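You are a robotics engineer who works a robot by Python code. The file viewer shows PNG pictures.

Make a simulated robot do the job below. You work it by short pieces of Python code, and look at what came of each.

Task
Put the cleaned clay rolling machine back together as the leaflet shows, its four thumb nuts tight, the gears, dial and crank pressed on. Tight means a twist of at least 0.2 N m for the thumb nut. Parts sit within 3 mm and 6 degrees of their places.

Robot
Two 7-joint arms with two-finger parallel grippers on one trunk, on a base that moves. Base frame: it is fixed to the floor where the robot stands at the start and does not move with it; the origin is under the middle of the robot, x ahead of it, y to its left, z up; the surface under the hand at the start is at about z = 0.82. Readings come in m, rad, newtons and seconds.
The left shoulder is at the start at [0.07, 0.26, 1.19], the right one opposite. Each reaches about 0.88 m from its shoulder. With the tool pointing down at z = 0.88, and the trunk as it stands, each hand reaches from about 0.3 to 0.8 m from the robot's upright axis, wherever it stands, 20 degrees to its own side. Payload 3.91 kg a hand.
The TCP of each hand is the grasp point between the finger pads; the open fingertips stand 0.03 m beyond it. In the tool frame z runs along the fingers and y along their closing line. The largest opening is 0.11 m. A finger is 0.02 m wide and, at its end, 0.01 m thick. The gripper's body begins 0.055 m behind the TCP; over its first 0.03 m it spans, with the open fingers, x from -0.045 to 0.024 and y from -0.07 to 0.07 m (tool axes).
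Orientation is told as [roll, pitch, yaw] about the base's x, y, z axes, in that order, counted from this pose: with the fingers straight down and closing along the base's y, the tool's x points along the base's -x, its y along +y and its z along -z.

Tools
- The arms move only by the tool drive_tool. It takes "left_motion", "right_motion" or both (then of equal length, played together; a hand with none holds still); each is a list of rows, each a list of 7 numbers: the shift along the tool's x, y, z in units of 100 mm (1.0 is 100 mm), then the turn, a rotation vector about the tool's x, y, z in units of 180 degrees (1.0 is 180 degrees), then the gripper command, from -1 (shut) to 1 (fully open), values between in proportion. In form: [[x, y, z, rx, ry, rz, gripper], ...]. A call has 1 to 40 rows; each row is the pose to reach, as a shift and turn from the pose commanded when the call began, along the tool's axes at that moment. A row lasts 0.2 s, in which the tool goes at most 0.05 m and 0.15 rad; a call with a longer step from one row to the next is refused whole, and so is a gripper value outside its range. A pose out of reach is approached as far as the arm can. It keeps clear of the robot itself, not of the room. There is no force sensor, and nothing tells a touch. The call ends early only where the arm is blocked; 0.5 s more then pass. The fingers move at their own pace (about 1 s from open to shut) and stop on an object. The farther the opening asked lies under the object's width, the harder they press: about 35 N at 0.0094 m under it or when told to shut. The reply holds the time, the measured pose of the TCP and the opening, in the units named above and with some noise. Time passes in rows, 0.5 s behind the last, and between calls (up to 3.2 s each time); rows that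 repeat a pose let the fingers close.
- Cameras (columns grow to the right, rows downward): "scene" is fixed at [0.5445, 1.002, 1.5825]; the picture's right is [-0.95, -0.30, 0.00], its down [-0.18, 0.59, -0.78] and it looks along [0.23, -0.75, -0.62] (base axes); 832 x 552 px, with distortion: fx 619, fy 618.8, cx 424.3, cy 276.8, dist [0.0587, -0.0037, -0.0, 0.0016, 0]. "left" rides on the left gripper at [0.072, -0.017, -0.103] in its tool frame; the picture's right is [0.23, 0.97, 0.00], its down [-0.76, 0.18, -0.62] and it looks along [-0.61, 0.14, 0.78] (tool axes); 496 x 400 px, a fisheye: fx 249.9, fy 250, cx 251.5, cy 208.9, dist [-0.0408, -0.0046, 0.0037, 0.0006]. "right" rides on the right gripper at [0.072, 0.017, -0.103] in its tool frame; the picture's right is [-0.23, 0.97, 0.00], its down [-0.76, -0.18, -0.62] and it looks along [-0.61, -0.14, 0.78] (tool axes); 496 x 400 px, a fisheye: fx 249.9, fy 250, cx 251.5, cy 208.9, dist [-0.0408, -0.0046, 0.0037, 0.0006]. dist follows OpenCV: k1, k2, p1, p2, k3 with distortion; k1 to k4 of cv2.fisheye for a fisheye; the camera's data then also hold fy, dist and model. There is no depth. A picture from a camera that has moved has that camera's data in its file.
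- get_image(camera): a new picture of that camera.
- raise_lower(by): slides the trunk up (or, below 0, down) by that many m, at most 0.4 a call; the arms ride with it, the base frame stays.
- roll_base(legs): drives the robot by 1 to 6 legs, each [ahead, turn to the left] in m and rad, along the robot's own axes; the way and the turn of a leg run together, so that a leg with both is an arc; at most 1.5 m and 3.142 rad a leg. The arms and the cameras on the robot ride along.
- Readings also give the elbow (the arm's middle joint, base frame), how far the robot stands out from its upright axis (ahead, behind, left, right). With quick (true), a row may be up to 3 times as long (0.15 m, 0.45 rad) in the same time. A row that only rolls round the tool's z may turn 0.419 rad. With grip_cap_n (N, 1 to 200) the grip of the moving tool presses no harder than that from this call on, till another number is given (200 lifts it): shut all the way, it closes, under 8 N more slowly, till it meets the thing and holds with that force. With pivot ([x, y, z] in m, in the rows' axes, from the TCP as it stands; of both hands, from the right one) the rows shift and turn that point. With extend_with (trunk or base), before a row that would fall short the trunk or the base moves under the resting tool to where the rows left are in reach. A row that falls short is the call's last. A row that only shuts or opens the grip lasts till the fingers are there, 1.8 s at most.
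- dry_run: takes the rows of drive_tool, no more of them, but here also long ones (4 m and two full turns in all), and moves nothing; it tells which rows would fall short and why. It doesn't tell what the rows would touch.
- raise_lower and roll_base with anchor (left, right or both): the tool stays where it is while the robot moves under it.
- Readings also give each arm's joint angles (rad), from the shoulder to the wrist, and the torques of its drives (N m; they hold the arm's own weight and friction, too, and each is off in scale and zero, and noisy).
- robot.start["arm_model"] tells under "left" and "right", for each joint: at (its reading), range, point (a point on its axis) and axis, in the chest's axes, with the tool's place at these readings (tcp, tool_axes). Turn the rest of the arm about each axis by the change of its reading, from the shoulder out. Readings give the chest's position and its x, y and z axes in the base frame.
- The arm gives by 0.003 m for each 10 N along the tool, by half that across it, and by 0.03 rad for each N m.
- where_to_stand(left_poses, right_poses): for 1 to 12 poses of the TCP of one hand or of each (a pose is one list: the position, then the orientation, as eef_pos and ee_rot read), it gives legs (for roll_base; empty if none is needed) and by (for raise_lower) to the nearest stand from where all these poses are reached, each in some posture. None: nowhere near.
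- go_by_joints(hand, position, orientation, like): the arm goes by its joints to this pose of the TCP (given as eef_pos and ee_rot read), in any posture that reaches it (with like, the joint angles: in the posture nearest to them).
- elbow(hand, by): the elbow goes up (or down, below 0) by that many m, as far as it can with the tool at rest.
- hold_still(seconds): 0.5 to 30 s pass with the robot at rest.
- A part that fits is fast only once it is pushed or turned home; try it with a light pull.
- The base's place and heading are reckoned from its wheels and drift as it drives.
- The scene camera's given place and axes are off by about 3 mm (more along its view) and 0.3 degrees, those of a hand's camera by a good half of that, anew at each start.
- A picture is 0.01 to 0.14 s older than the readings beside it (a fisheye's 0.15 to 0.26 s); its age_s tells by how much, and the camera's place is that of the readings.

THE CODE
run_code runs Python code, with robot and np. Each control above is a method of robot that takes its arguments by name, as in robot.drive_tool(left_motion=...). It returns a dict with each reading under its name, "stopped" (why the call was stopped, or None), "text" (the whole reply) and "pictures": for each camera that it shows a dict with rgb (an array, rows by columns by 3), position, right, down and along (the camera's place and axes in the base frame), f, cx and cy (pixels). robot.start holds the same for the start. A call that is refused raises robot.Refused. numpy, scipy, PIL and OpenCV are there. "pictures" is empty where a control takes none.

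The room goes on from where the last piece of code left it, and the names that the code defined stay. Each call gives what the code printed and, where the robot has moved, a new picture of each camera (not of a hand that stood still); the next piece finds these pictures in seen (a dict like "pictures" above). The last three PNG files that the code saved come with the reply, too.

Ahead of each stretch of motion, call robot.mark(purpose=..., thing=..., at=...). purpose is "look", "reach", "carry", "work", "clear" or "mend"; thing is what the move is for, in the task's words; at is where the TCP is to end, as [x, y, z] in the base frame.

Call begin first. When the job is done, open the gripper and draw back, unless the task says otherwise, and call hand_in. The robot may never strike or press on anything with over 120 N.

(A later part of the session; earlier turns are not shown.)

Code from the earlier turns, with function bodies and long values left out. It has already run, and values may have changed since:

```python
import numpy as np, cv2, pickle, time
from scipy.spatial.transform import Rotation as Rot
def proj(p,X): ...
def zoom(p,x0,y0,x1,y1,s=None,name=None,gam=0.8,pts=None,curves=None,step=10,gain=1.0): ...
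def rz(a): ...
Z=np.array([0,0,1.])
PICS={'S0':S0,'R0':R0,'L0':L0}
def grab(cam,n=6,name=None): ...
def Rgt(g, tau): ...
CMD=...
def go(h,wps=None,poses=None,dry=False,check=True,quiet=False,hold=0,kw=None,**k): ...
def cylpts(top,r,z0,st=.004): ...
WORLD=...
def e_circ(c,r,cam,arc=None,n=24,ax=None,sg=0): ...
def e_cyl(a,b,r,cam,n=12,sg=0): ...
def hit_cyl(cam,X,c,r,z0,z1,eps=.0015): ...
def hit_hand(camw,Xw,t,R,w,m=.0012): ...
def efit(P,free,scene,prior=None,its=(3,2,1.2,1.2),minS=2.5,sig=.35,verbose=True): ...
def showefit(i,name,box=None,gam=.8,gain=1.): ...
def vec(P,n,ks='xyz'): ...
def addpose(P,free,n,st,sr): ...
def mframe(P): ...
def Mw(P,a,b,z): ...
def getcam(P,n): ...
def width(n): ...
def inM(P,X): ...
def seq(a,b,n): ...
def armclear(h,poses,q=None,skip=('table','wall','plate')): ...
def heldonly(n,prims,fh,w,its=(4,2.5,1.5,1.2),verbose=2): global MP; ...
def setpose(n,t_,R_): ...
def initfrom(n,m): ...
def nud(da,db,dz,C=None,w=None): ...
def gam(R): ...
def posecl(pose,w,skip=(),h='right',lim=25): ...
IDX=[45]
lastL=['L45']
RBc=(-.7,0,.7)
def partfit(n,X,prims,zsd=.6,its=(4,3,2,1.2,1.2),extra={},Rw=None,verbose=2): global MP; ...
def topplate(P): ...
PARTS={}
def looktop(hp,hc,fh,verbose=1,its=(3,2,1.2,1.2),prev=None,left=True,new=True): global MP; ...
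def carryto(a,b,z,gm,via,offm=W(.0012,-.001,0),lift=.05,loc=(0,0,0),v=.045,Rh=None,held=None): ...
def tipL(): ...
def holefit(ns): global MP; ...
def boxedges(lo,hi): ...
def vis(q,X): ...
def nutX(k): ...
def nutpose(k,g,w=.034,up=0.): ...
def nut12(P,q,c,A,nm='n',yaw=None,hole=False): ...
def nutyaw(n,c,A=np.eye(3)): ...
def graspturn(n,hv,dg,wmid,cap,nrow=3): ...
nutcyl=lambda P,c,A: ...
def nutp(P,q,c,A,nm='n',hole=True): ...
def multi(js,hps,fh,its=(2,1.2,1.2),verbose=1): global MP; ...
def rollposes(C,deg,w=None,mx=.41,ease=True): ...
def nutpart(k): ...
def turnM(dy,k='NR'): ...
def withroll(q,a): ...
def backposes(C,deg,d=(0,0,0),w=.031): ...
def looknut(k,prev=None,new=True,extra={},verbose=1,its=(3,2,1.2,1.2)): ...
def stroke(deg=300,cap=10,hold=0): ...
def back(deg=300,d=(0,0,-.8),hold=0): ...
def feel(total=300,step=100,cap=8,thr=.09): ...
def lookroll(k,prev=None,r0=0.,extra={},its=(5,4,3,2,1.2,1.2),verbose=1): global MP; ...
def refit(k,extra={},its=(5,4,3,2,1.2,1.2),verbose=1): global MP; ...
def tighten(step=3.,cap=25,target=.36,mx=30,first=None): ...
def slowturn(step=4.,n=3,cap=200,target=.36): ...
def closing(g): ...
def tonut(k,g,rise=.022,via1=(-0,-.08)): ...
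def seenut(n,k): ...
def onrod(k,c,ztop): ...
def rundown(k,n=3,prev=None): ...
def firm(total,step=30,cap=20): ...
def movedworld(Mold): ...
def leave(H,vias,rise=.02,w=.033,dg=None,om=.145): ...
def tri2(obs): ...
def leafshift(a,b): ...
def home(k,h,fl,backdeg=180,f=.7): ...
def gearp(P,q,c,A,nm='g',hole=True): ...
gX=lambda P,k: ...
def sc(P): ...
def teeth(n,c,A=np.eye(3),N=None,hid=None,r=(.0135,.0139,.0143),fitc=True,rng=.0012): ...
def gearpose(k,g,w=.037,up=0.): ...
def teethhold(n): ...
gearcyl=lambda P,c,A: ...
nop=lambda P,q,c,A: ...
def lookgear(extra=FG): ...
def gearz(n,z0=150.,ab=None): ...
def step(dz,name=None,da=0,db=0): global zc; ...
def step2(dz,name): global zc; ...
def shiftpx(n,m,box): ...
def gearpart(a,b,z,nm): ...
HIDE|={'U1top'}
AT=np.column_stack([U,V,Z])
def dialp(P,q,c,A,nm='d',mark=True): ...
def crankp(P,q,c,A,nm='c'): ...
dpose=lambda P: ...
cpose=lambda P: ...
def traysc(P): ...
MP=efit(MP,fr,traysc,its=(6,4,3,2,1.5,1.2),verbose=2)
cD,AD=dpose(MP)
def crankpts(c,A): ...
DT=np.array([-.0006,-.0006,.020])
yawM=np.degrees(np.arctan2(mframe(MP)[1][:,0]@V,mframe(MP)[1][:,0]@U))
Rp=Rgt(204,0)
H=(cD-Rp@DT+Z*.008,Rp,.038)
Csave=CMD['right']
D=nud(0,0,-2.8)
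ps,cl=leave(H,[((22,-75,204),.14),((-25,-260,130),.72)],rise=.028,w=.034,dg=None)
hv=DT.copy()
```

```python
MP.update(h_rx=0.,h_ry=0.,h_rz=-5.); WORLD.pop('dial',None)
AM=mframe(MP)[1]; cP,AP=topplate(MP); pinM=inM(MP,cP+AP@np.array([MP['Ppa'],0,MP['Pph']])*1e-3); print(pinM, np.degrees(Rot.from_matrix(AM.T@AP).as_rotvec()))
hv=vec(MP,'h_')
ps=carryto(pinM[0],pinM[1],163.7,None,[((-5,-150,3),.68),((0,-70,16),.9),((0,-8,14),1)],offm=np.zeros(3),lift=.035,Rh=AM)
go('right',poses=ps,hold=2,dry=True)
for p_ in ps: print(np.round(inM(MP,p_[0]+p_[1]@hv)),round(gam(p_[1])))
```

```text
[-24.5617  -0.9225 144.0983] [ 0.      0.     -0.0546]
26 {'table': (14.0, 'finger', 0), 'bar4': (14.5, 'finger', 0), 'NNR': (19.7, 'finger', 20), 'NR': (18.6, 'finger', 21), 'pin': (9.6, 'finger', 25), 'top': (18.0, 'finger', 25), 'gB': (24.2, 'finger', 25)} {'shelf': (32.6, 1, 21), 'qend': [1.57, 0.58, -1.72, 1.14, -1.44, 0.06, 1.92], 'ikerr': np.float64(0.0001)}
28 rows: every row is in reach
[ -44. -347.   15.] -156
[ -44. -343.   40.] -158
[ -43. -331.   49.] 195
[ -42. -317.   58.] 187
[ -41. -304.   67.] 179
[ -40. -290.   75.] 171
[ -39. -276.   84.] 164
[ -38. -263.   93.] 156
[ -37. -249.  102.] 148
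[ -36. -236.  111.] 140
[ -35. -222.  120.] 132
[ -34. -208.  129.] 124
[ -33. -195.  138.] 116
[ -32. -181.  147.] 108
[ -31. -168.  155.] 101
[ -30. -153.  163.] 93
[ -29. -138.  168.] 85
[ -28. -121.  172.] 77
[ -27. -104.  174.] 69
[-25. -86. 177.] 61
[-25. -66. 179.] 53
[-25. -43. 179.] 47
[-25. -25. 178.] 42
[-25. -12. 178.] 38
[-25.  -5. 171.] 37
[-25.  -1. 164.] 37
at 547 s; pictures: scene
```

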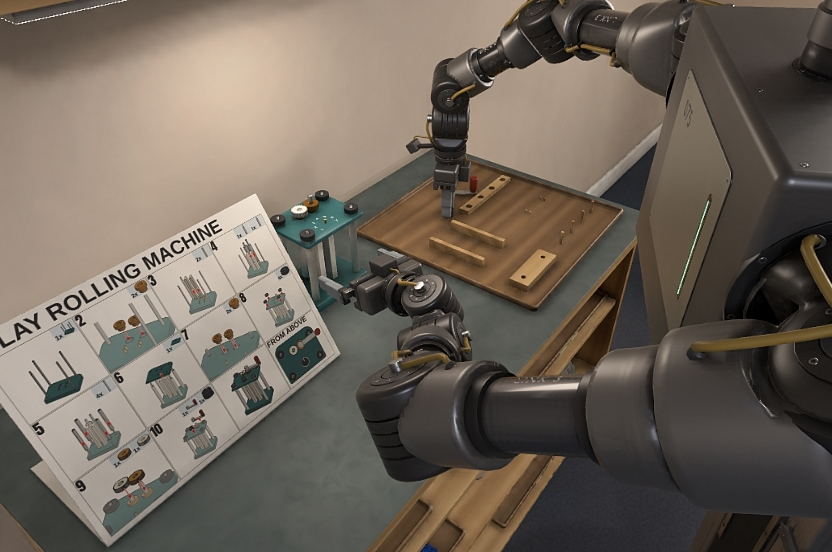

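```python
def pinp(P,q):
    cP,AP=topplate(P); cam=q['position']; M=lambda z:cP+AP@np.array([P['Ppa']+P['qa'],P['qb'],z])*1e-3
    return {'ps':e_cyl(M(1),M(P['Pph']-1.5),P['Ppr']*1e-3,cam,5,sg=RBc),'pt':e_circ(M(P['Pph']-.5),P['Ppr']*1e-3-.0002,cam,[-60,60],12,AP,sg=RBc),'pf':e_circ(M(0),P['Ppr']*1e-3,cam,[120,240],12,AP,sg=RBc)}
MP.update(qa=0.,qb=0.)
ims=[]
for j in list(range(100,120)):
    n='R%d'%j
    if n not in PICS or n+'.x' not in MP: continue
    q=getcam(MP,n); uv=proj(q,Mw(MP,*pinM)); 
    if not (20<uv[0]<470 and 20<uv[1]<225): continue
    if hit_hand(q['position'],Mw(MP,*pinM)[None],*q['T'],width(n),.003)[0]: continue
    P2=efit(dict(MP),{'qa':1,'qb':1},lambda P:[(q,pinp(P,q),lambda nm,X:np.zeros(len(X),bool))],its=(2,1.5,1.2),verbose=0)
    print(n,round(gam(q['T'][1])),round(P2['qa'],2),round(P2['qb'],2))
```

```text
R102 93 0.36 0.05
R103 -68 -0.44 0.91
R104 -68 -0.23 0.72
R105 -68 -0.8 1.22
R106 -68 -0.54 0.42
R107 70 -0.23 0.09
R108 90 0.02 -0.03
R109 90 -0.03 0.14
R110 90 -0.07 0.08
R111 90 -0.06 -0.12
R112 90 -0.09 0.12
R113 90 -0.05 0.03
R114 90 -0.02 -0.06
R115 90 0.06 -0.08
R116 90 -0.05 0.3
R117 90 0.09 0.04
R118 90 -0.01 0.03
R119 90 0.01 0.05
at 547 s; pictures: none, as the robot has not moved
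```

```python
tP=pinM[:2]+np.array([-.15,.25])
ps=carryto(tP[0],tP[1],163.7,None,[((-5,-150,3),.68),((0,-70,16),.9),((0,-6,14),1)],offm=np.zeros(3),lift=.035,Rh=AM)
robot.mark(purpose='carry',thing='dial',at=[float(x) for x in ps[-1][0]])
go('right',poses=ps,hold=2)
dialcyl=lambda P,c,A:[(c,.0142,c[2]-.017,c[2]+.0005)]
def hd(P,q,c,A):
    pr=dialp(P,q,c,A)
    if q['cam']=='right': pr.pop('dside')
    return pr
HIDE|={'ppf','pps','ppt'}
c,A=looktop(hd,dialcyl,{'h_x':.3,'h_y':.3,'h_z':.5,'h_rz':15,'h_rx':4,'h_ry':4},prev='none',its=(5,3,2,1.2,1.2))
yawof=lambda A:np.degrees(np.arctan2((AM.T@A)[1,0],(AM.T@A)[0,0])); print('yaw',yawof(A),tP)
showefit(0,'a.png',(100,40,400,260),gain=1.2); showefit(1,'b.png',(170,120,330,250),gain=1.2); showefit(2,'c.png',(280,180,370,260),gain=1.2)
```

```text
26 {'table': (14.0, 'finger', 0), 'bar4': (14.5, 'finger', 0), 'NNR': (19.7, 'finger', 20), 'NR': (18.6, 'finger', 21), 'pin': (9.6, 'finger', 25), 'top': (18.0, 'finger', 25), 'gB': (24.4, 'finger', 25)} {'shelf': (32.6, 1, 21), 'qend': [1.57, 0.58, -1.72, 1.14, -1.44, 0.06, 1.92], 'ikerr': np.float64(0.0001)}
t 552.6 rows 28 stopped None TCP uvz [0.873  0.4744 1.0213] err mm uvz [-1.6  0.3 -0.3] rot mrad [ 1.6 -0.5  2. ] w 0.0255 q [1.677, 0.567, -1.976, 1.208, -1.278, 0.202, 2.009] tq [24.36, -1.9, 6.52, -1.19, -0.28, 0.11, -0.04] chest 1.3221
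h_x=-0.31(0.18) h_y=-0.54(0.13) h_z=20.67(0.31) h_rz=-8.96(12.69) h_rx=0.78(3.92) h_ry=0.24(3.93) R120.x=1.30(0.10) R120.rx=-1.88(1.07) R120.y=0.88(0.10) R120.ry=-2.44(1.11) R120.z=0.90(0.13) R120.rz=-0.68(0.85) sdx=0.12(0.08) sdy=0.19(0.07) L120.x=-0.44(0.27) L120.rx=0.93(1.13) L120.y=0.15(0.19) L120.ry=0.07(1.55) L120.z=-0.28(0.24) L120.rz=-0.32(1.40)
held at [-25.58   0.68 163.7 ] tilt [-2.1 -0.9]
R120 [-1.01  1.4   0.34] [ 0.1 -2.3  1.5] reading [-1.6  0.3 -0.3] prior [-2.   0.1 -0.6]
yaw -0.1399412778742794 [-24.7117  -0.6725]
at 553 s; pictures: scene, right, a.png, b.png, c.png
```

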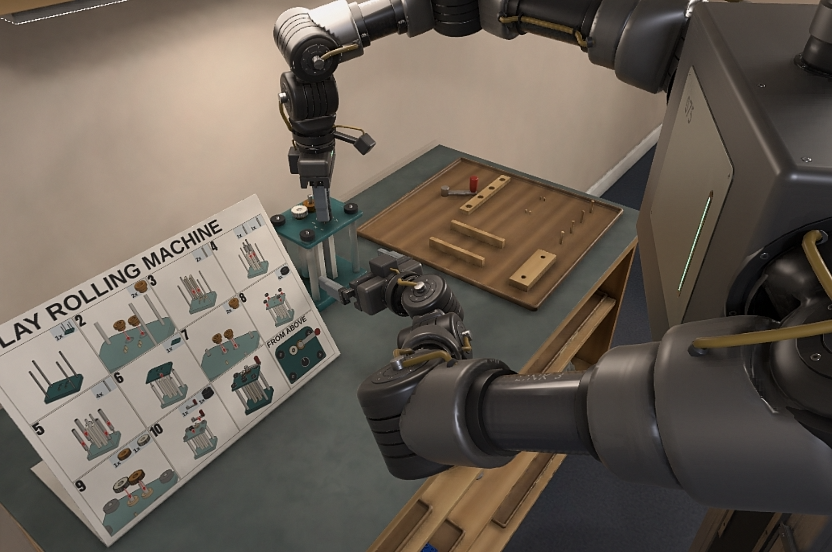

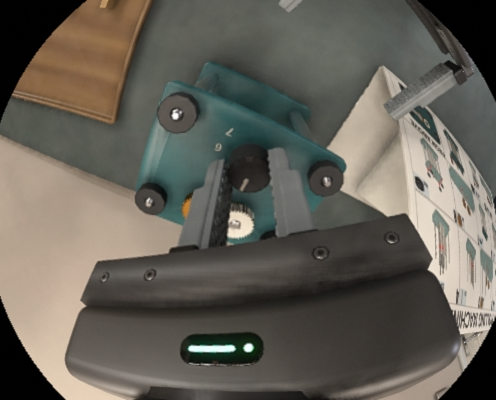

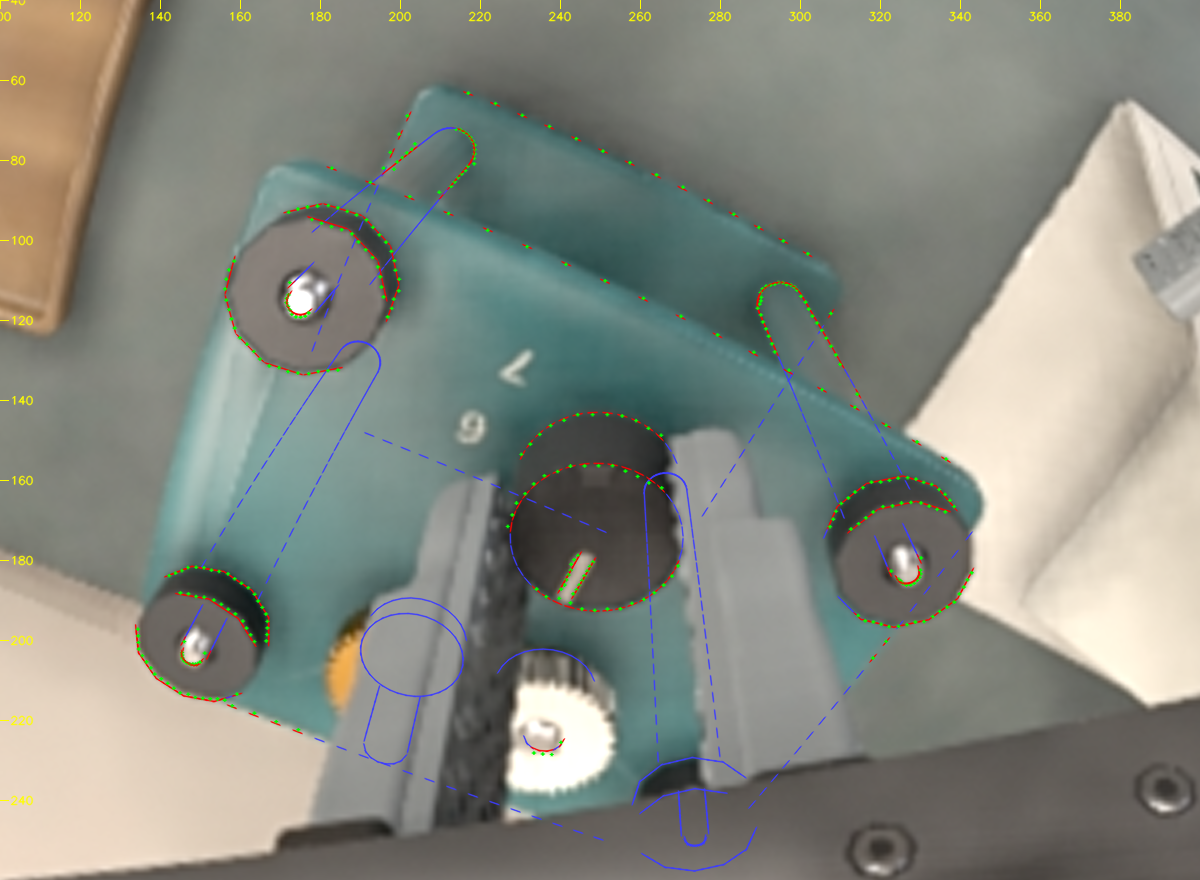

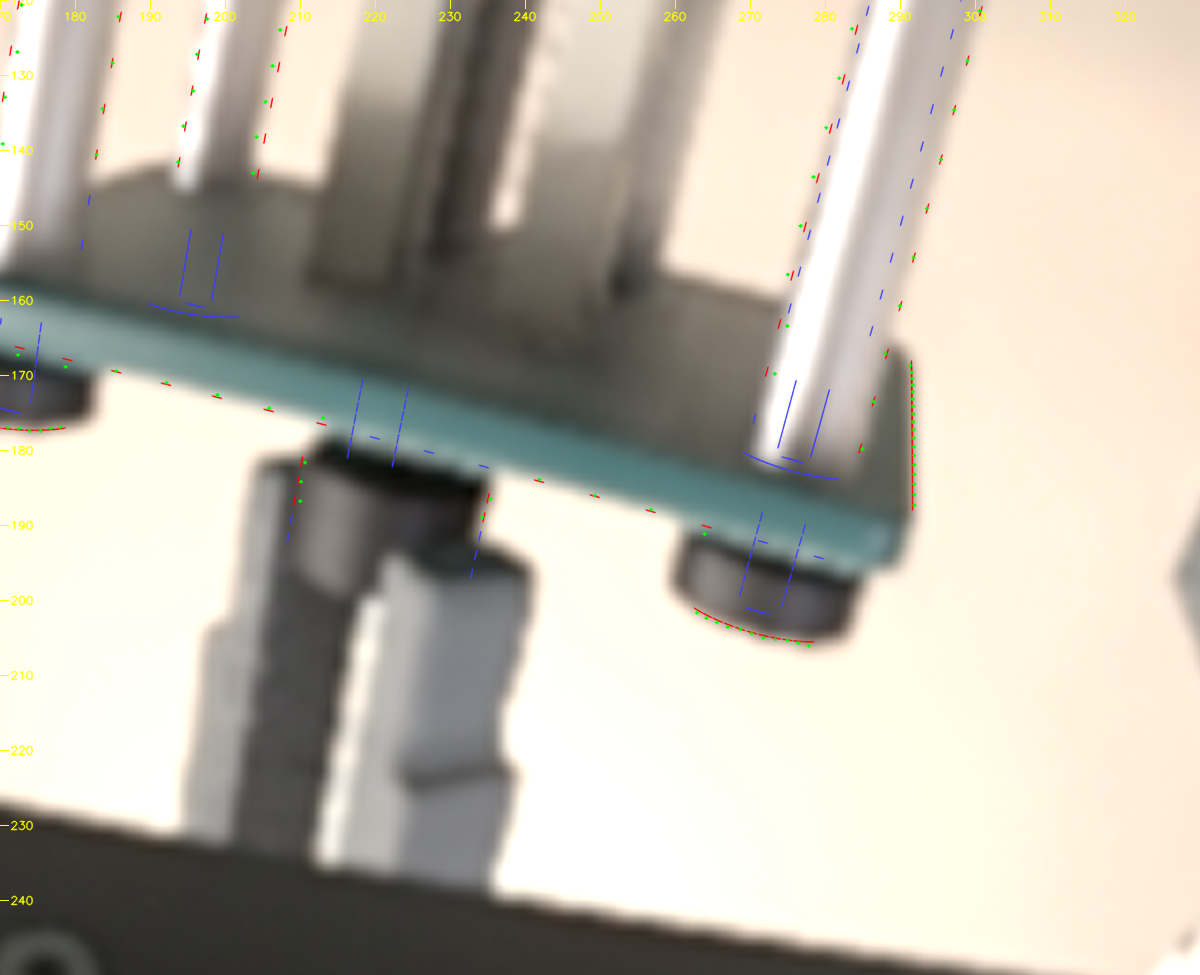

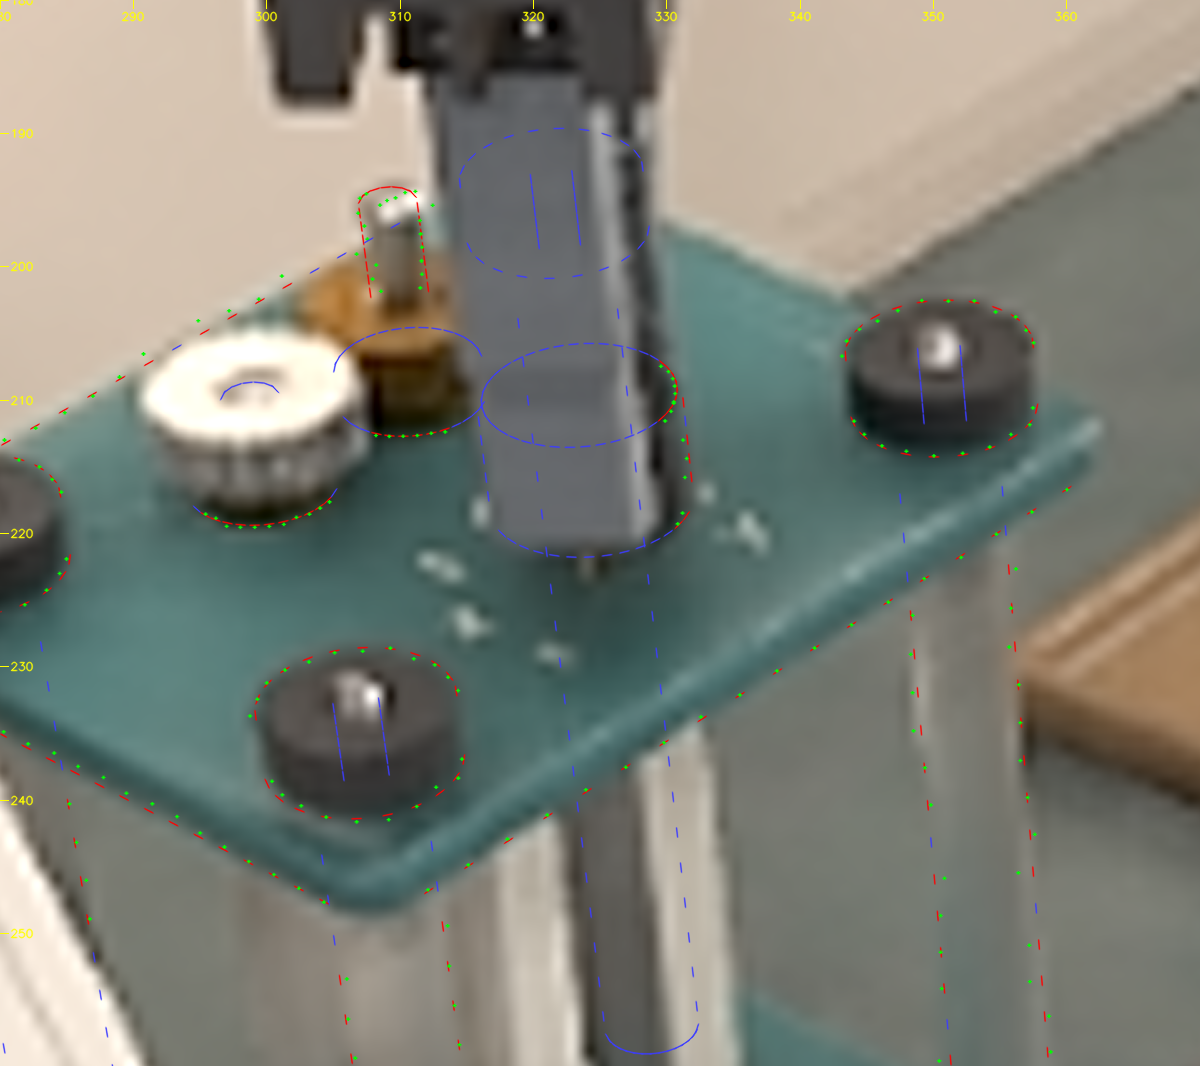

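```python
p1=nud(.45,-.6,-2.2)
robot.mark(purpose='carry',thing='dial',at=[float(x) for x in p1[0]])
go('right',poses=[p1],hold=2)
c,A=looktop(hd,dialcyl,{'h_x':.15,'h_y':.15,'h_z':.2,'h_rz':5}); print('yaw',yawof(A),tP)
```

```text
t 553.3 rows 3 stopped None TCP uvz [0.8749 0.4732 1.0193] err mm uvz [-0.2 -0.4 -0.1] rot mrad [0.4 1.1 2. ] w 0.0255 q [1.674, 0.565, -1.977, 1.197, -1.276, 0.204, 2.002] tq [24.36, -1.71, 6.36, -0.88, -0.27, 0.07, 0.0] chest 1.3221
h_x=-0.36(0.10) h_y=-0.56(0.10) h_z=20.71(0.17) h_rz=-9.31(4.86) R121.x=-0.18(0.10) R121.rx=-1.13(1.00) R121.y=0.57(0.09) R121.ry=-2.69(1.05) R121.z=0.88(0.13) R121.rz=1.02(0.81) sdx=0.07(0.08) sdy=0.19(0.07) L121.x=-0.79(0.27) L121.rx=0.54(1.13) L121.y=0.43(0.20) L121.ry=0.20(1.55) L121.z=-0.01(0.24) L121.rz=-0.31(1.42)
held at [-24.56  -1.11 161.8 ] tilt [-2.2 -1. ]
R121 [-0.54  0.18  0.68] [ 0.1 -2.4  2.2] reading [-0.2 -0.4 -0.1] prior [-0.2 -0.3 -0.2]
yaw -0.11979056730770204 [-24.7117  -0.6725]
at 553 s; pictures: scene
```

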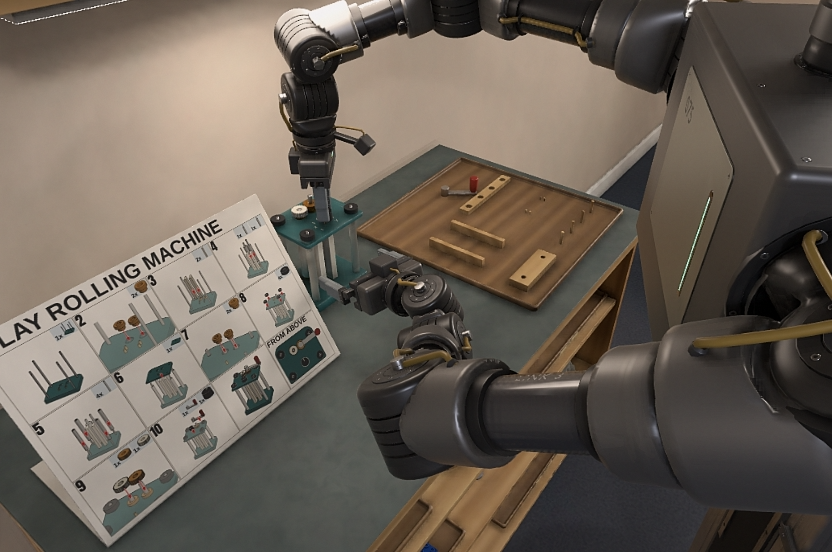

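```python
p1=nud(-.1,.3,-2.5); p2=nud(-.1,.3,-5.3)
robot.mark(purpose='carry',thing='dial',at=[float(x) for x in p2[0]])
go('right',poses=[p1,p2],hold=2)
c,A=looktop(hd,dialcyl,{'h_x':.1,'h_y':.1,'h_z':.15,'h_rz':5}); print('yaw',yawof(A),tP)
```

```text
t 554.2 rows 4 stopped None TCP uvz [0.874  0.4742 1.0132] err mm uvz [-0.9  0.3 -0.9] rot mrad [0.4 1.1 2. ] w 0.0255 q [1.663, 0.562, -1.977, 1.192, -1.269, 0.201, 2.0] tq [24.94, -1.11, 6.19, -1.13, -0.23, 0.09, -0.05] chest 1.3221
h_x=-0.35(0.08) h_y=-0.55(0.08) h_z=20.75(0.13) h_rz=-9.81(4.84) R122.x=0.05(0.10) R122.rx=-1.11(1.09) R122.y=0.30(0.09) R122.ry=-2.69(1.11) R122.z=0.87(0.13) R122.rz=0.08(0.83) sdx=0.09(0.08) sdy=0.18(0.08) L122.x=-0.66(0.27) L122.rx=0.52(1.14) L122.y=0.48(0.19) L122.ry=-0.04(1.55) L122.z=-0.05(0.24) L122.rz=-0.55(1.40)
held at [-24.68  -0.63 156.09] tilt [-1.6 -0.1]
R122 [-0.53  0.36  0.3 ] [-0.7 -1.8  2.3] reading [-0.9  0.3 -0.9] prior [-0.5  0.1 -0.6]
yaw -0.14533591648892924 [-24.7117  -0.6725]
at 554 s; pictures: scene, right
```

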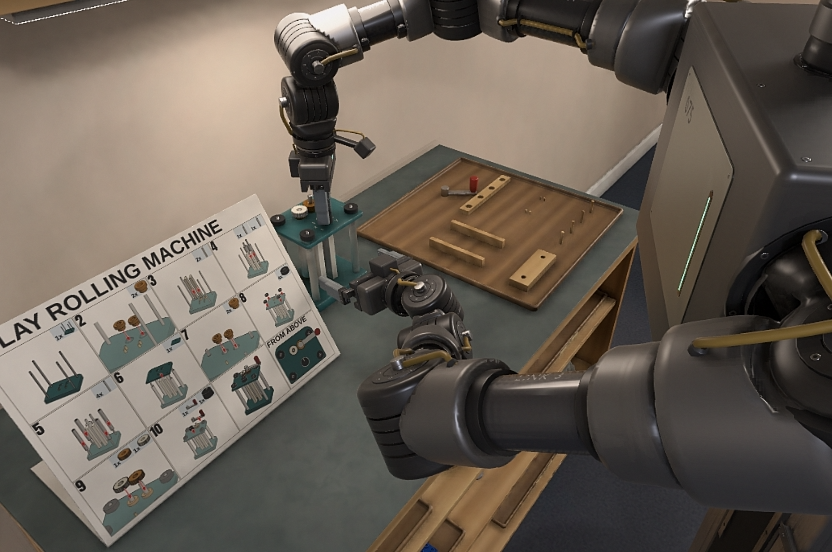

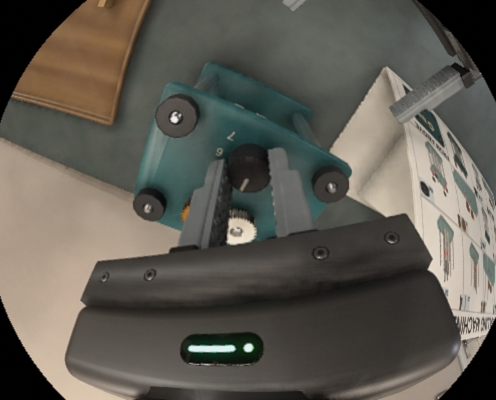

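```python
robot.mark(purpose='work',thing='dial',at=[float(x) for x in nud(0,0,-3.7)[0]])
go('right',poses=[nud(0,0,-3.5),nud(0,0,-7),nud(0,0,-10.3)],hold=2)
def lookat(dz,hp,hc,fh,dab=(0,0)):
    i=IDX[0]; j=i+1; IDX[0]=j; grab('right',5,'R%d'%j); grab('scene',8,'S%d'%j); grab('left',4,'L%d'%j); initfrom('L%d'%j,lastL[0]); lastL[0]='L%d'%j
    t_,R_=getcam(MP,'R%d'%i)['T']; setpose('R%d'%j,t_+AM@np.array([dab[0],dab[1],dz])*1e-3,R_)
    return looktop(hp,hc,fh,new=False,its=(3,3,2,1.2,1.2))
c,A=lookat(-3.5,hd,dialcyl,{'h_x':.1,'h_y':.1,'h_z':.4,'h_rz':5}); print('yaw',yawof(A),tP)
showefit(0,'a.png',(130,60,370,250),gain=1.2); showefit(2,'c.png',(280,180,370,260),gain=1.2)
```

```text
t 555.3 rows 5 stopped None TCP uvz [0.8748 0.4739 1.0112] err mm uvz [-0.1  0.   7.4] rot mrad [ 0.3 -5.4  1. ] w 0.0255 q [1.655, 0.562, -1.976, 1.187, -1.262, 0.194, 1.998] tq [17.68, -1.12, 4.02, 0.23, -0.04, 0.32, -0.02] chest 1.3235
h_x=-0.34(0.09) h_y=-0.54(0.08) h_z=20.89(0.22) h_rz=-9.99(4.84) R123.x=-0.18(0.09) R123.rx=-1.75(1.06) R123.y=0.21(0.09) R123.ry=-1.97(1.11) R123.z=0.02(0.13) R123.rz=0.27(0.83) sdx=0.12(0.08) sdy=0.18(0.08) L123.x=-0.50(0.27) L123.rx=0.08(1.12) L123.y=0.08(0.19) L123.ry=0.13(1.56) L123.z=0.63(0.24) L123.rz=-0.09(1.40)
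held at [-25.17  -0.77 152.67] tilt [-6.2 -0.8]
R123 [-1.11  0.23  7.32] [-0.2 -6.5  2.3] reading [-0.1  0.   7.4] prior [-0.9  0.1  7.3]
yaw -0.15524250828837763 [-24.7117  -0.6725]
at 555 s; pictures: scene, right, a.png, c.png
```

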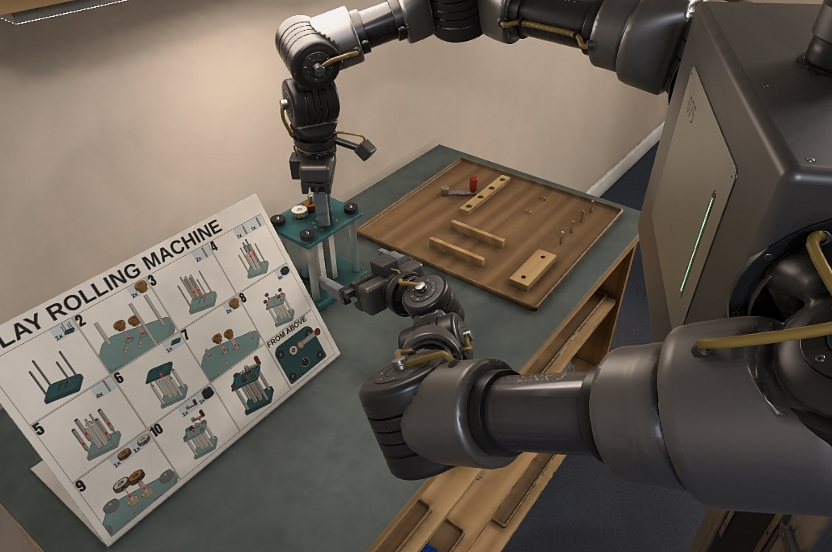

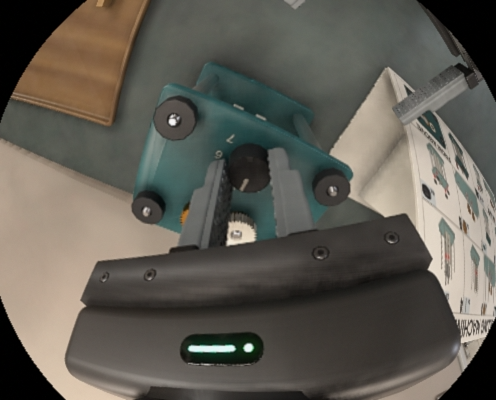

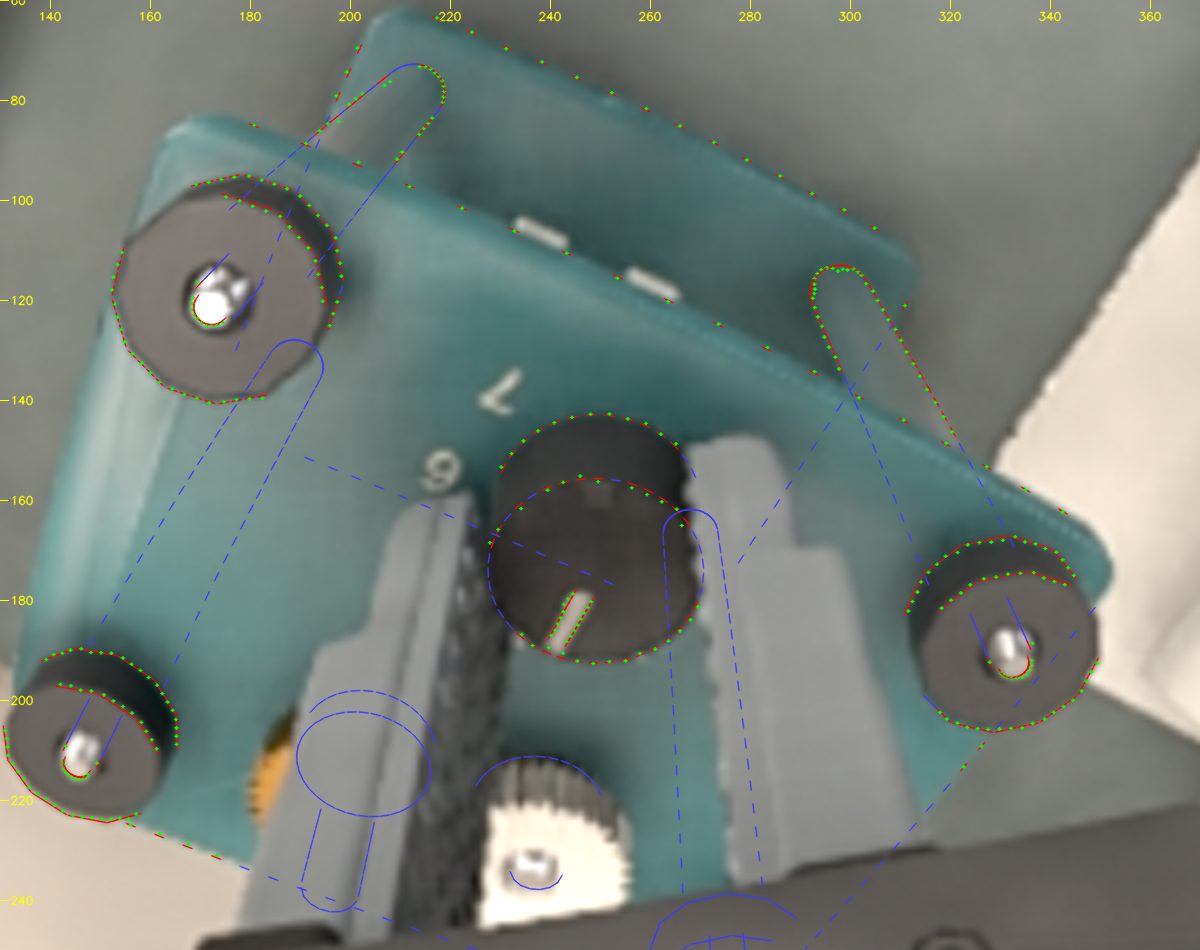

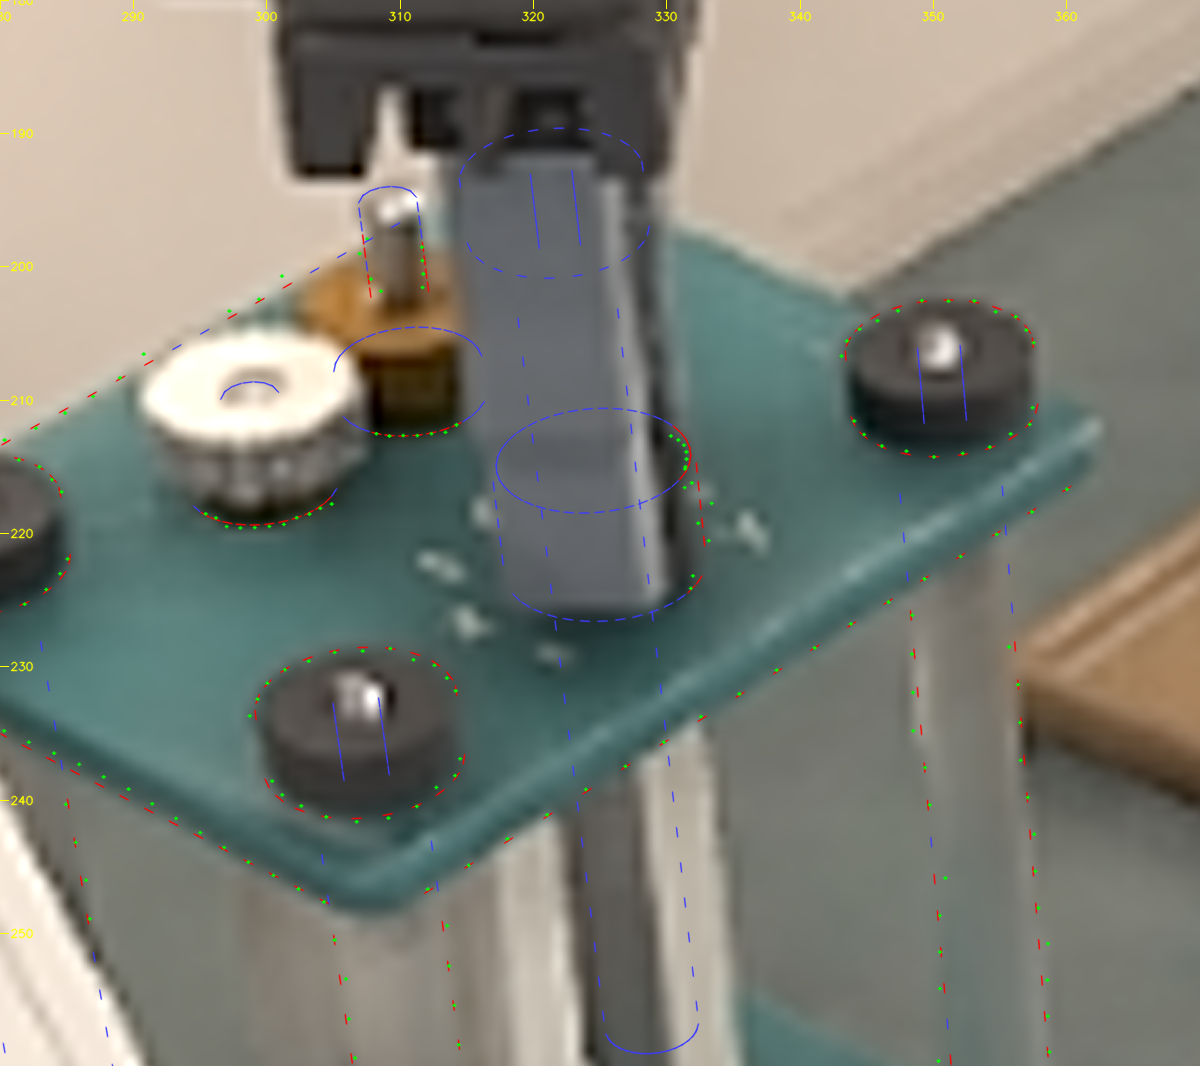

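```python
robot.mark(purpose='work',thing='dial',at=[float(x) for x in nud(0,0,7.3)[0]])
go('right',poses=[nud(0,0,6.3),nud(0,0,9.2)],hold=2)
c,A=lookat(0.5,hd,dialcyl,{'h_x':.1,'h_y':.1,'h_z':.3,'h_rz':5}); print('yaw',yawof(A))
```

```text
t 556.4 rows 4 stopped None TCP uvz [0.8752 0.4739 1.0113] err mm uvz [ 0.2  0.1 -1.7] rot mrad [0.6 2.5 2. ] w 0.0255 q [1.681, 0.56, -2.021, 1.204, -1.239, 0.225, 2.018] tq [28.4, -0.29, 6.87, -3.0, -0.27, -0.59, -0.04] chest 1.3203
h_x=-0.35(0.09) h_y=-0.53(0.08) h_z=20.92(0.19) h_rz=-10.01(4.84) R124.x=-0.72(0.09) R124.rx=-1.02(1.00) R124.y=0.10(0.08) R124.ry=-2.43(1.04) R124.z=-0.20(0.12) R124.rz=-0.37(0.81) sdx=0.11(0.08) sdy=0.17(0.08) L124.x=-1.33(0.27) L124.rx=-0.15(1.14) L124.y=-0.29(0.19) L124.ry=0.35(1.57) L124.z=0.37(0.24) L124.rz=-0.38(1.40)
held at [-25.06  -0.79 152.62] tilt [ 0.3 -1.4]
R124 [-0.85  0.18 -1.89] [0.6 0.1 2.3] reading [ 0.2  0.1 -1.7] prior [-0.1  0.3 -1.7]
yaw -0.15734813274200823
at 556 s; pictures: scene
```

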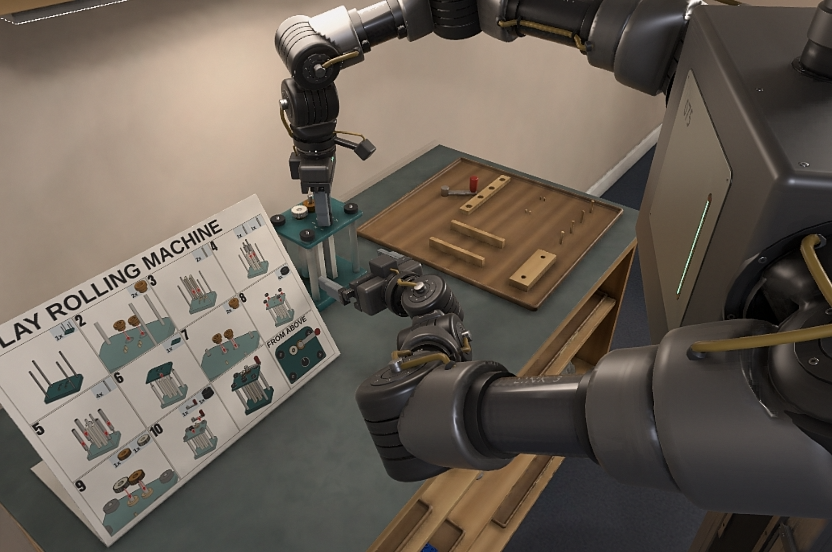

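```python
cDm=Mw(MP,-24.8,-.7,152.6); WORLD['dialM']=cylpts(cDm,.0133,cDm[2]-.016); WORLD.pop('pin',None)
PARTS['dial']=(lambda P,q:{},lambda P:[(Mw(P,-24.8,-.7,152.6),.0142,Mw(P,0,0,135.8)[2],Mw(P,0,0,153.1)[2])])
VW2=['P16','P16c']
def traysc2(P):
    out=[]
    for n in VW2+['P13','P15']:
        q=dict(getcam(P,n)); q['hubbot']=n in VW2+['P15']; pr=crankp(P,q,*cpose(P)); c,A=cpose(P); k=c+A@np.array([P['ckx'],0,P['ckz']])*1e-3
        if n in VW2: pr={a:b for a,b in pr.items() if a[:2]!='ck'}
        def hid(nm,X,q=q,n=n):
            h=np.zeros(len(X),bool)
            if nm[:2]=='ca': h=hit_cyl(q['position'],X,k,.011,k[2]-.036,k[2]+.001)|hit_cyl(q['position'],X,c,.0105,c[2]-.012,c[2]+.001)
            uv=proj(q,X); return h|(np.hypot(uv[:,0]-251.5,uv[:,1]-208.9)>262)|(uv[:,0]<3)|(uv[:,1]<3)
        out.append((q,pr,hid))
    return out
fr=dict(cH=1,caz=1,cR=.3)
for n in VW2: addpose(MP,fr,n,1.,2.5)
MP=efit(MP,fr,traysc2,its=(4,3,2,1.5,1.2),verbose=2); showefit(0,'a.png',(330,70,450,230),gain=1.2)
cC,AC=cpose(MP); gp=np.degrees(MP['Cyaw']*1e-3)+180; print(gp)
for tau in (0,10,15,20):
    R=Rgt(gp,tau); CT=np.array([-.0006-.0075*np.tan(np.radians(tau)),-.0006,.016]); G=(cC-R@CT,R,.028); Hh=(G[0]+Z*.01,R,.028)
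    Csave=CMD['right']; ps,cl=leave(Hh,[((-22,-75,190),.2),((-5,-320,120),.8)],rise=.02,w=.034)
    print(tau,posecl(G,.028),armclear('right',ps+[G]))
    Rq=rz(np.radians(yawM-90)-MP['Cyaw']*1e-3)@R; Q=(Mw(MP,25,-14,191)-Rq@CT,Rq,0.); print('  place',posecl((Q[0]-Z*.02,Rq),.028),armclear('right',seq(CMD['right'],Q,6)))
```

```text
cH=19.98(0.19) caz=12.80(0.11) cR=8.97(0.05) P16.x=0.52(0.30) P16.rx=0.05(2.40) P16.y=-0.41(0.37) P16.ry=0.17(2.44) P16.z=-0.06(0.68) P16.rz=-0.12(2.21) P16c.x=1.49(0.30) P16c.rx=-1.62(2.40) P16c.y=1.09(0.36) P16c.ry=0.10(2.44) P16c.z=0.29(0.65) P16c.rz=-1.03(2.24)
   ctop:36/-0.14/0.19 cbot:11/-0.19/0.19 ca1:12/0.34/0.34 ca-1:14/0.35/0.35 cside:10/-0.02/0.38
   ctop:36/0.01/0.23 cbot:11/-0.04/0.08 ca1:12/0.38/0.38 ca-1:14/0.53/0.53 cside:10/0.10/0.30
   ctop:31/0.28/0.37 ca1:1/-1.12/1.12 ca-1:12/-0.03/0.07 cktop:20/0.11/0.37 cside:10/0.12/0.25 ckside:10/0.14/0.23
   ctop:36/-0.15/0.17 cbot:11/0.09/0.09 ca1:14/-0.03/0.06 ca-1:14/0.03/0.08 cside:10/0.01/0.14
37.24046509244462
16 {'scrL': (20.4, 'finger', 0), 'scrR': (18.5, 'finger', 0), 'rL': (18.2, 'finger', 0), 'top': (9.3, 'finger', 0), 'U2': (16.2, 'finger', 0), 'NNR': (5.8, 'finger', 4), 'NNL': (14.4, 'finger', 0), 'gB': (12.4, 'finger', 0), 'gW': (24.8, 'finger', 0), 'dialM': (3.6, 'finger', 0), 'NR': (6.1, 'finger', 4), 'crank': (3.5, 'finger', 15), 'table': (19.9, 'finger', 15)} {'shelf': (42.2, 1, 2), 'qend': [1.25, 0.88, -2.36, 0.41, -0.75, 0.76, 1.33], 'ikerr': np.float64(0.0)}
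0 {'table': (9.9, 'finger'), 'crank': (4.4, 'finger')} {'shelf': (42.2, 1, 2), 'qend': [1.2, 0.86, -2.38, 0.37, -0.7, 0.81, 1.37], 'ikerr': np.float64(0.0)}
  place {'rS': (20.0, 'finger'), 'rL': (9.9, 'finger'), 'top': (21.0, 'finger'), 'U1': (20.9, 'finger'), 'U2': (16.8, 'finger'), 'NFR': (18.6, 'finger'), 'gB': (6.4, 'finger'), 'gW': (11.5, 'finger'), 'dialM': (12.7, 'finger')} {'shelf': (28.2, 1, 5), 'qend': [1.78, 0.45, -2.3, 0.96, -1.13, 0.51, 1.03], 'ikerr': np.float64(0.0)}
16 {'scrL': (20.4, 'finger', 0), 'scrR': (18.5, 'finger', 0), 'rL': (18.2, 'finger', 0), 'top': (9.3, 'finger', 0), 'U2': (16.2, 'finger', 0), 'NNR': (6.1, 'finger', 4), 'NNL': (14.4, 'finger', 0), 'gB': (12.4, 'finger', 0), 'gW': (24.8, 'finger', 0), 'dialM': (3.6, 'finger', 0), 'NR': (6.3, 'finger', 4), 'crank': (3.3, 'finger', 15), 'table': (18.3, 'finger', 15)} {'shelf': (42.5, 1, 2), 'qend': [1.28, 1.08, -2.18, 0.72, -0.63, 0.55, 1.34], 'ikerr': np.float64(0.0001)}
10 {'table': (8.4, 'finger'), 'crank': (4.4, 'finger')} {'shelf': (42.5, 1, 2), 'qend': [1.24, 1.06, -2.17, 0.68, -0.6, 0.57, 1.35], 'ikerr': np.float64(0.0001)}
  place {'rS': (19.8, 'finger'), 'rL': (9.9, 'finger'), 'top': (19.2, 'finger'), 'U1': (21.7, 'finger'), 'U2': (15.8, 'finger'), 'NFR': (19.0, 'finger'), 'gB': (5.5, 'finger'), 'gW': (11.8, 'finger'), 'dialM': (13.2, 'finger')} {'shelf': (28.6, 1, 5), 'qend': [1.78, 0.59, -2.2, 1.07, -1.03, 0.49, 1.04], 'ikerr': np.float64(0.0)}
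16 {'scrL': (20.4, 'finger', 0), 'scrR': (18.5, 'finger', 0), 'rL': (18.2, 'finger', 0), 'top': (9.3, 'finger', 0), 'U2': (16.2, 'finger', 0), 'NNR': (6.2, 'finger', 4), 'NNL': (14.4, 'finger', 0), 'gB': (12.4, 'finger', 0), 'gW': (24.8, 'finger', 0), 'dialM': (3.6, 'finger', 0), 'NR': (6.4, 'finger', 4), 'crank': (3.2, 'finger', 15), 'table': (17.2, 'finger', 15)} {'shelf': (42.6, 1, 2), 'qend': [1.27, 1.15, -2.15, 0.81, -0.52, 0.51, 1.37], 'ikerr': np.float64(0.0001)}
15 {'table': (7.5, 'finger'), 'crank': (4.4, 'finger')} {'shelf': (42.6, 1, 2), 'qend': [1.23, 1.13, -2.14, 0.77, -0.49, 0.53, 1.38], 'ikerr': np.float64(0.0001)}
  place {'rS': (19.8, 'finger'), 'rL': (9.9, 'finger'), 'top': (18.2, 'finger'), 'U1': (22.2, 'finger'), 'U2': (15.0, 'finger'), 'NFR': (19.4, 'finger'), 'gB': (4.8, 'finger'), 'gW': (12.1, 'finger'), 'dialM': (13.4, 'finger')} {'shelf': (32.6, 1, 5), 'qend': [1.77, 0.66, -2.16, 1.11, -0.97, 0.49, 1.04], 'ikerr': np.float64(0.0)}
16 {'scrL': (20.4, 'finger', 0), 'scrR': (18.5, 'finger', 0), 'rL': (18.2, 'finger', 0), 'top': (9.3, 'finger', 0), 'U2': (16.2, 'finger', 0), 'NNR': (6.4, 'finger', 4), 'NNL': (14.4, 'finger', 0), 'gB': (12.4, 'finger', 0), 'gW': (24.8, 'finger', 0), 'dialM': (3.6, 'finger', 0), 'NR': (6.5, 'finger', 4), 'crank': (3.0, 'finger', 15), 'table': (16.2, 'finger', 15)} {'shelf': (42.8, 1, 2), 'qend': [1.23, 1.21, -2.12, 0.87, -0.4, 0.5, 1.4], 'ikerr': np.float64(0.0001)}
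20 {'table': (6.4, 'finger'), 'crank': (4.4, 'finger')} {'shelf': (42.8, 1, 2), 'qend': [1.19, 1.19, -2.11, 0.84, -0.37, 0.51, 1.42], 'ikerr': np.float64(0.0001)}
  place {'rS': (19.9, 'finger'), 'rL': (9.9, 'finger'), 'top': (17.3, 'finger'), 'U1': (22.7, 'finger'), 'U2': (14.0, 'finger'), 'NFR': (19.8, 'finger'), 'gB': (4.0, 'finger'), 'gW': (12.5, 'finger'), 'dialM': (13.6, 'finger')} {'shelf': (39.0, 1, 5), 'qend': [1.75, 0.72, -2.13, 1.14, -0.91, 0.5, 1.04], 'ikerr': np.float64(0.0)}
at 556 s; pictures: a.png
```

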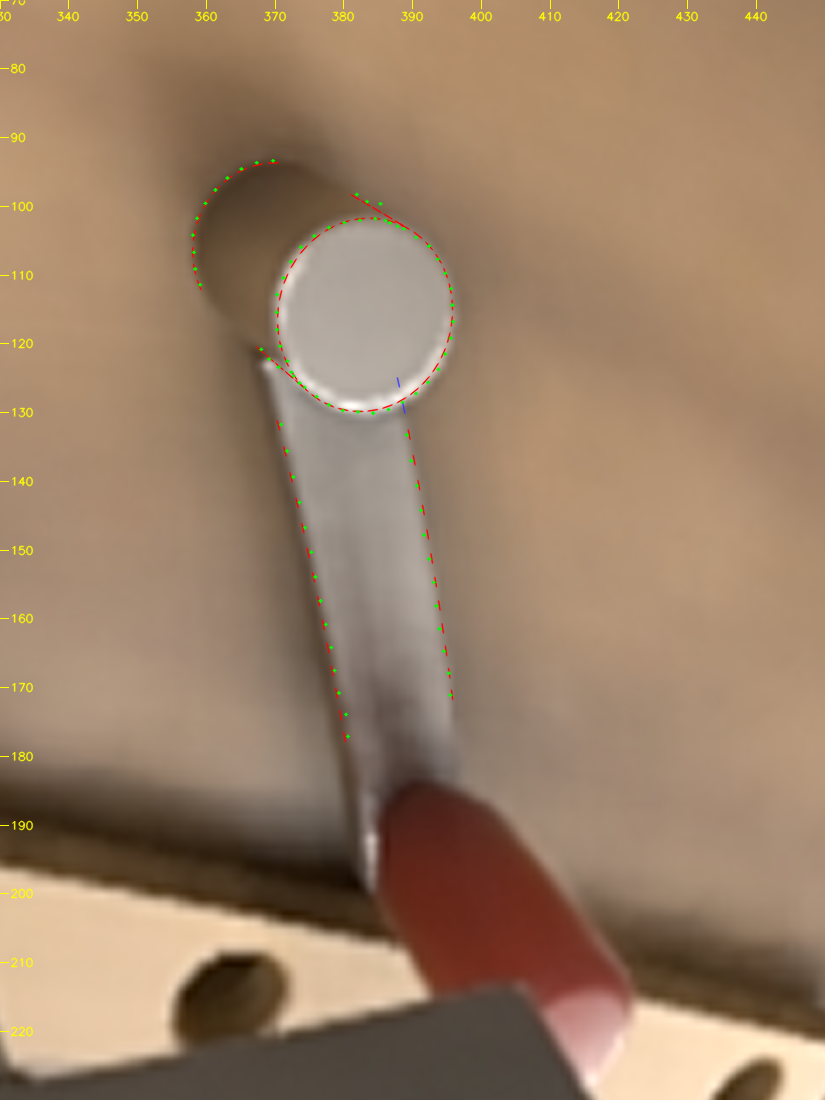

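```python
tau=10; Rp=Rgt(gp,tau); CT=np.array([-.0006-.0075*np.tan(np.radians(tau)),-.0006,.016]); Hh=(cC-Rp@CT+Z*.011,Rp,.031)
ps,cl=leave(Hh,[((-24,-75,200),.2),((-3,-330,115),.8)],rise=.027,w=.034)
assert min(v[0] for k,v in cl.items() if k not in('dialM','crank'))>8 and cl['crank'][0]>4,cl
robot.mark(purpose='clear',thing='dial',at=[float(x) for x in ps[0][0]])
go('right',poses=[ps[0]])
robot.mark(purpose='reach',thing='crank',at=[float(x) for x in Hh[0]])
go('right',poses=ps[1:],hold=2)
grab('right',5,'P17'); grab('scene',8,'SP17')
zoom(PICS['SP17'],260,180,370,270,name='b.png')
MP.update(h_rx=0.,h_ry=0.,h_rz=0.)
ACl=AT@rz(MP['Cyaw']*1e-3)
c=partfit('P17',cC,crankp,zsd=.7,extra={'Xyaw':20},Rw=ACl)
showefit(0,'a.png',(160,0,340,220),gain=1.1)
```

```text
16 {'scrL': (20.4, 'finger', 0), 'scrR': (18.5, 'finger', 0), 'rL': (18.2, 'finger', 0), 'top': (9.3, 'finger', 0), 'U2': (16.2, 'finger', 0), 'NNR': (15.1, 'finger', 4), 'NNL': (14.4, 'finger', 0), 'gB': (12.4, 'finger', 0), 'gW': (24.8, 'finger', 0), 'dialM': (3.6, 'finger', 0), 'NR': (15.0, 'finger', 4), 'crank': (5.0, 'finger', 15), 'table': (19.3, 'finger', 15)} {'shelf': (35.2, 1, 2), 'qend': [1.29, 1.08, -2.18, 0.72, -0.63, 0.55, 1.34], 'ikerr': np.float64(0.0001)}
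t 557.3 rows 1 stopped None TCP uvz [0.8759 0.4733 1.0139] err mm uvz [ 0.9 -0.5  0.9] rot mrad [2.2 3.7 2. ] w 0.034 q [1.686, 0.557, -2.021, 1.197, -1.243, 0.23, 2.012] tq [24.57, -0.88, 6.22, -1.09, -0.37, 0.15, -0.03] chest 1.3205
t 561.2 rows 17 stopped None TCP uvz [0.8922 0.0608 0.8705] err mm uvz [ 0.2  1.6 -0.3] rot mrad [-3.7  1.6 -0.9] w 0.0324 q [1.293, 1.089, -2.159, 0.733, -0.661, 0.527, 1.319] tq [15.36, 5.39, 3.34, -3.24, 0.04, 0.13, -0.08] chest 1.318
Xx=2.48(0.19) Xy=-1.01(0.08) Xz=-0.32(0.29) Xyaw=5.36(2.10)
   ctop:36/-0.16/0.20 ca1:10/0.07/0.10 ca-1:14/-0.04/0.08 cktop:20/-0.35/0.35 cside:10/0.18/0.32 ckside:10/-0.37/0.46
[0.8988 0.0614 0.844 ] [-1.1323 -3.9398 26.7749]
at 561 s; pictures: scene, right, b.png, a.png
```

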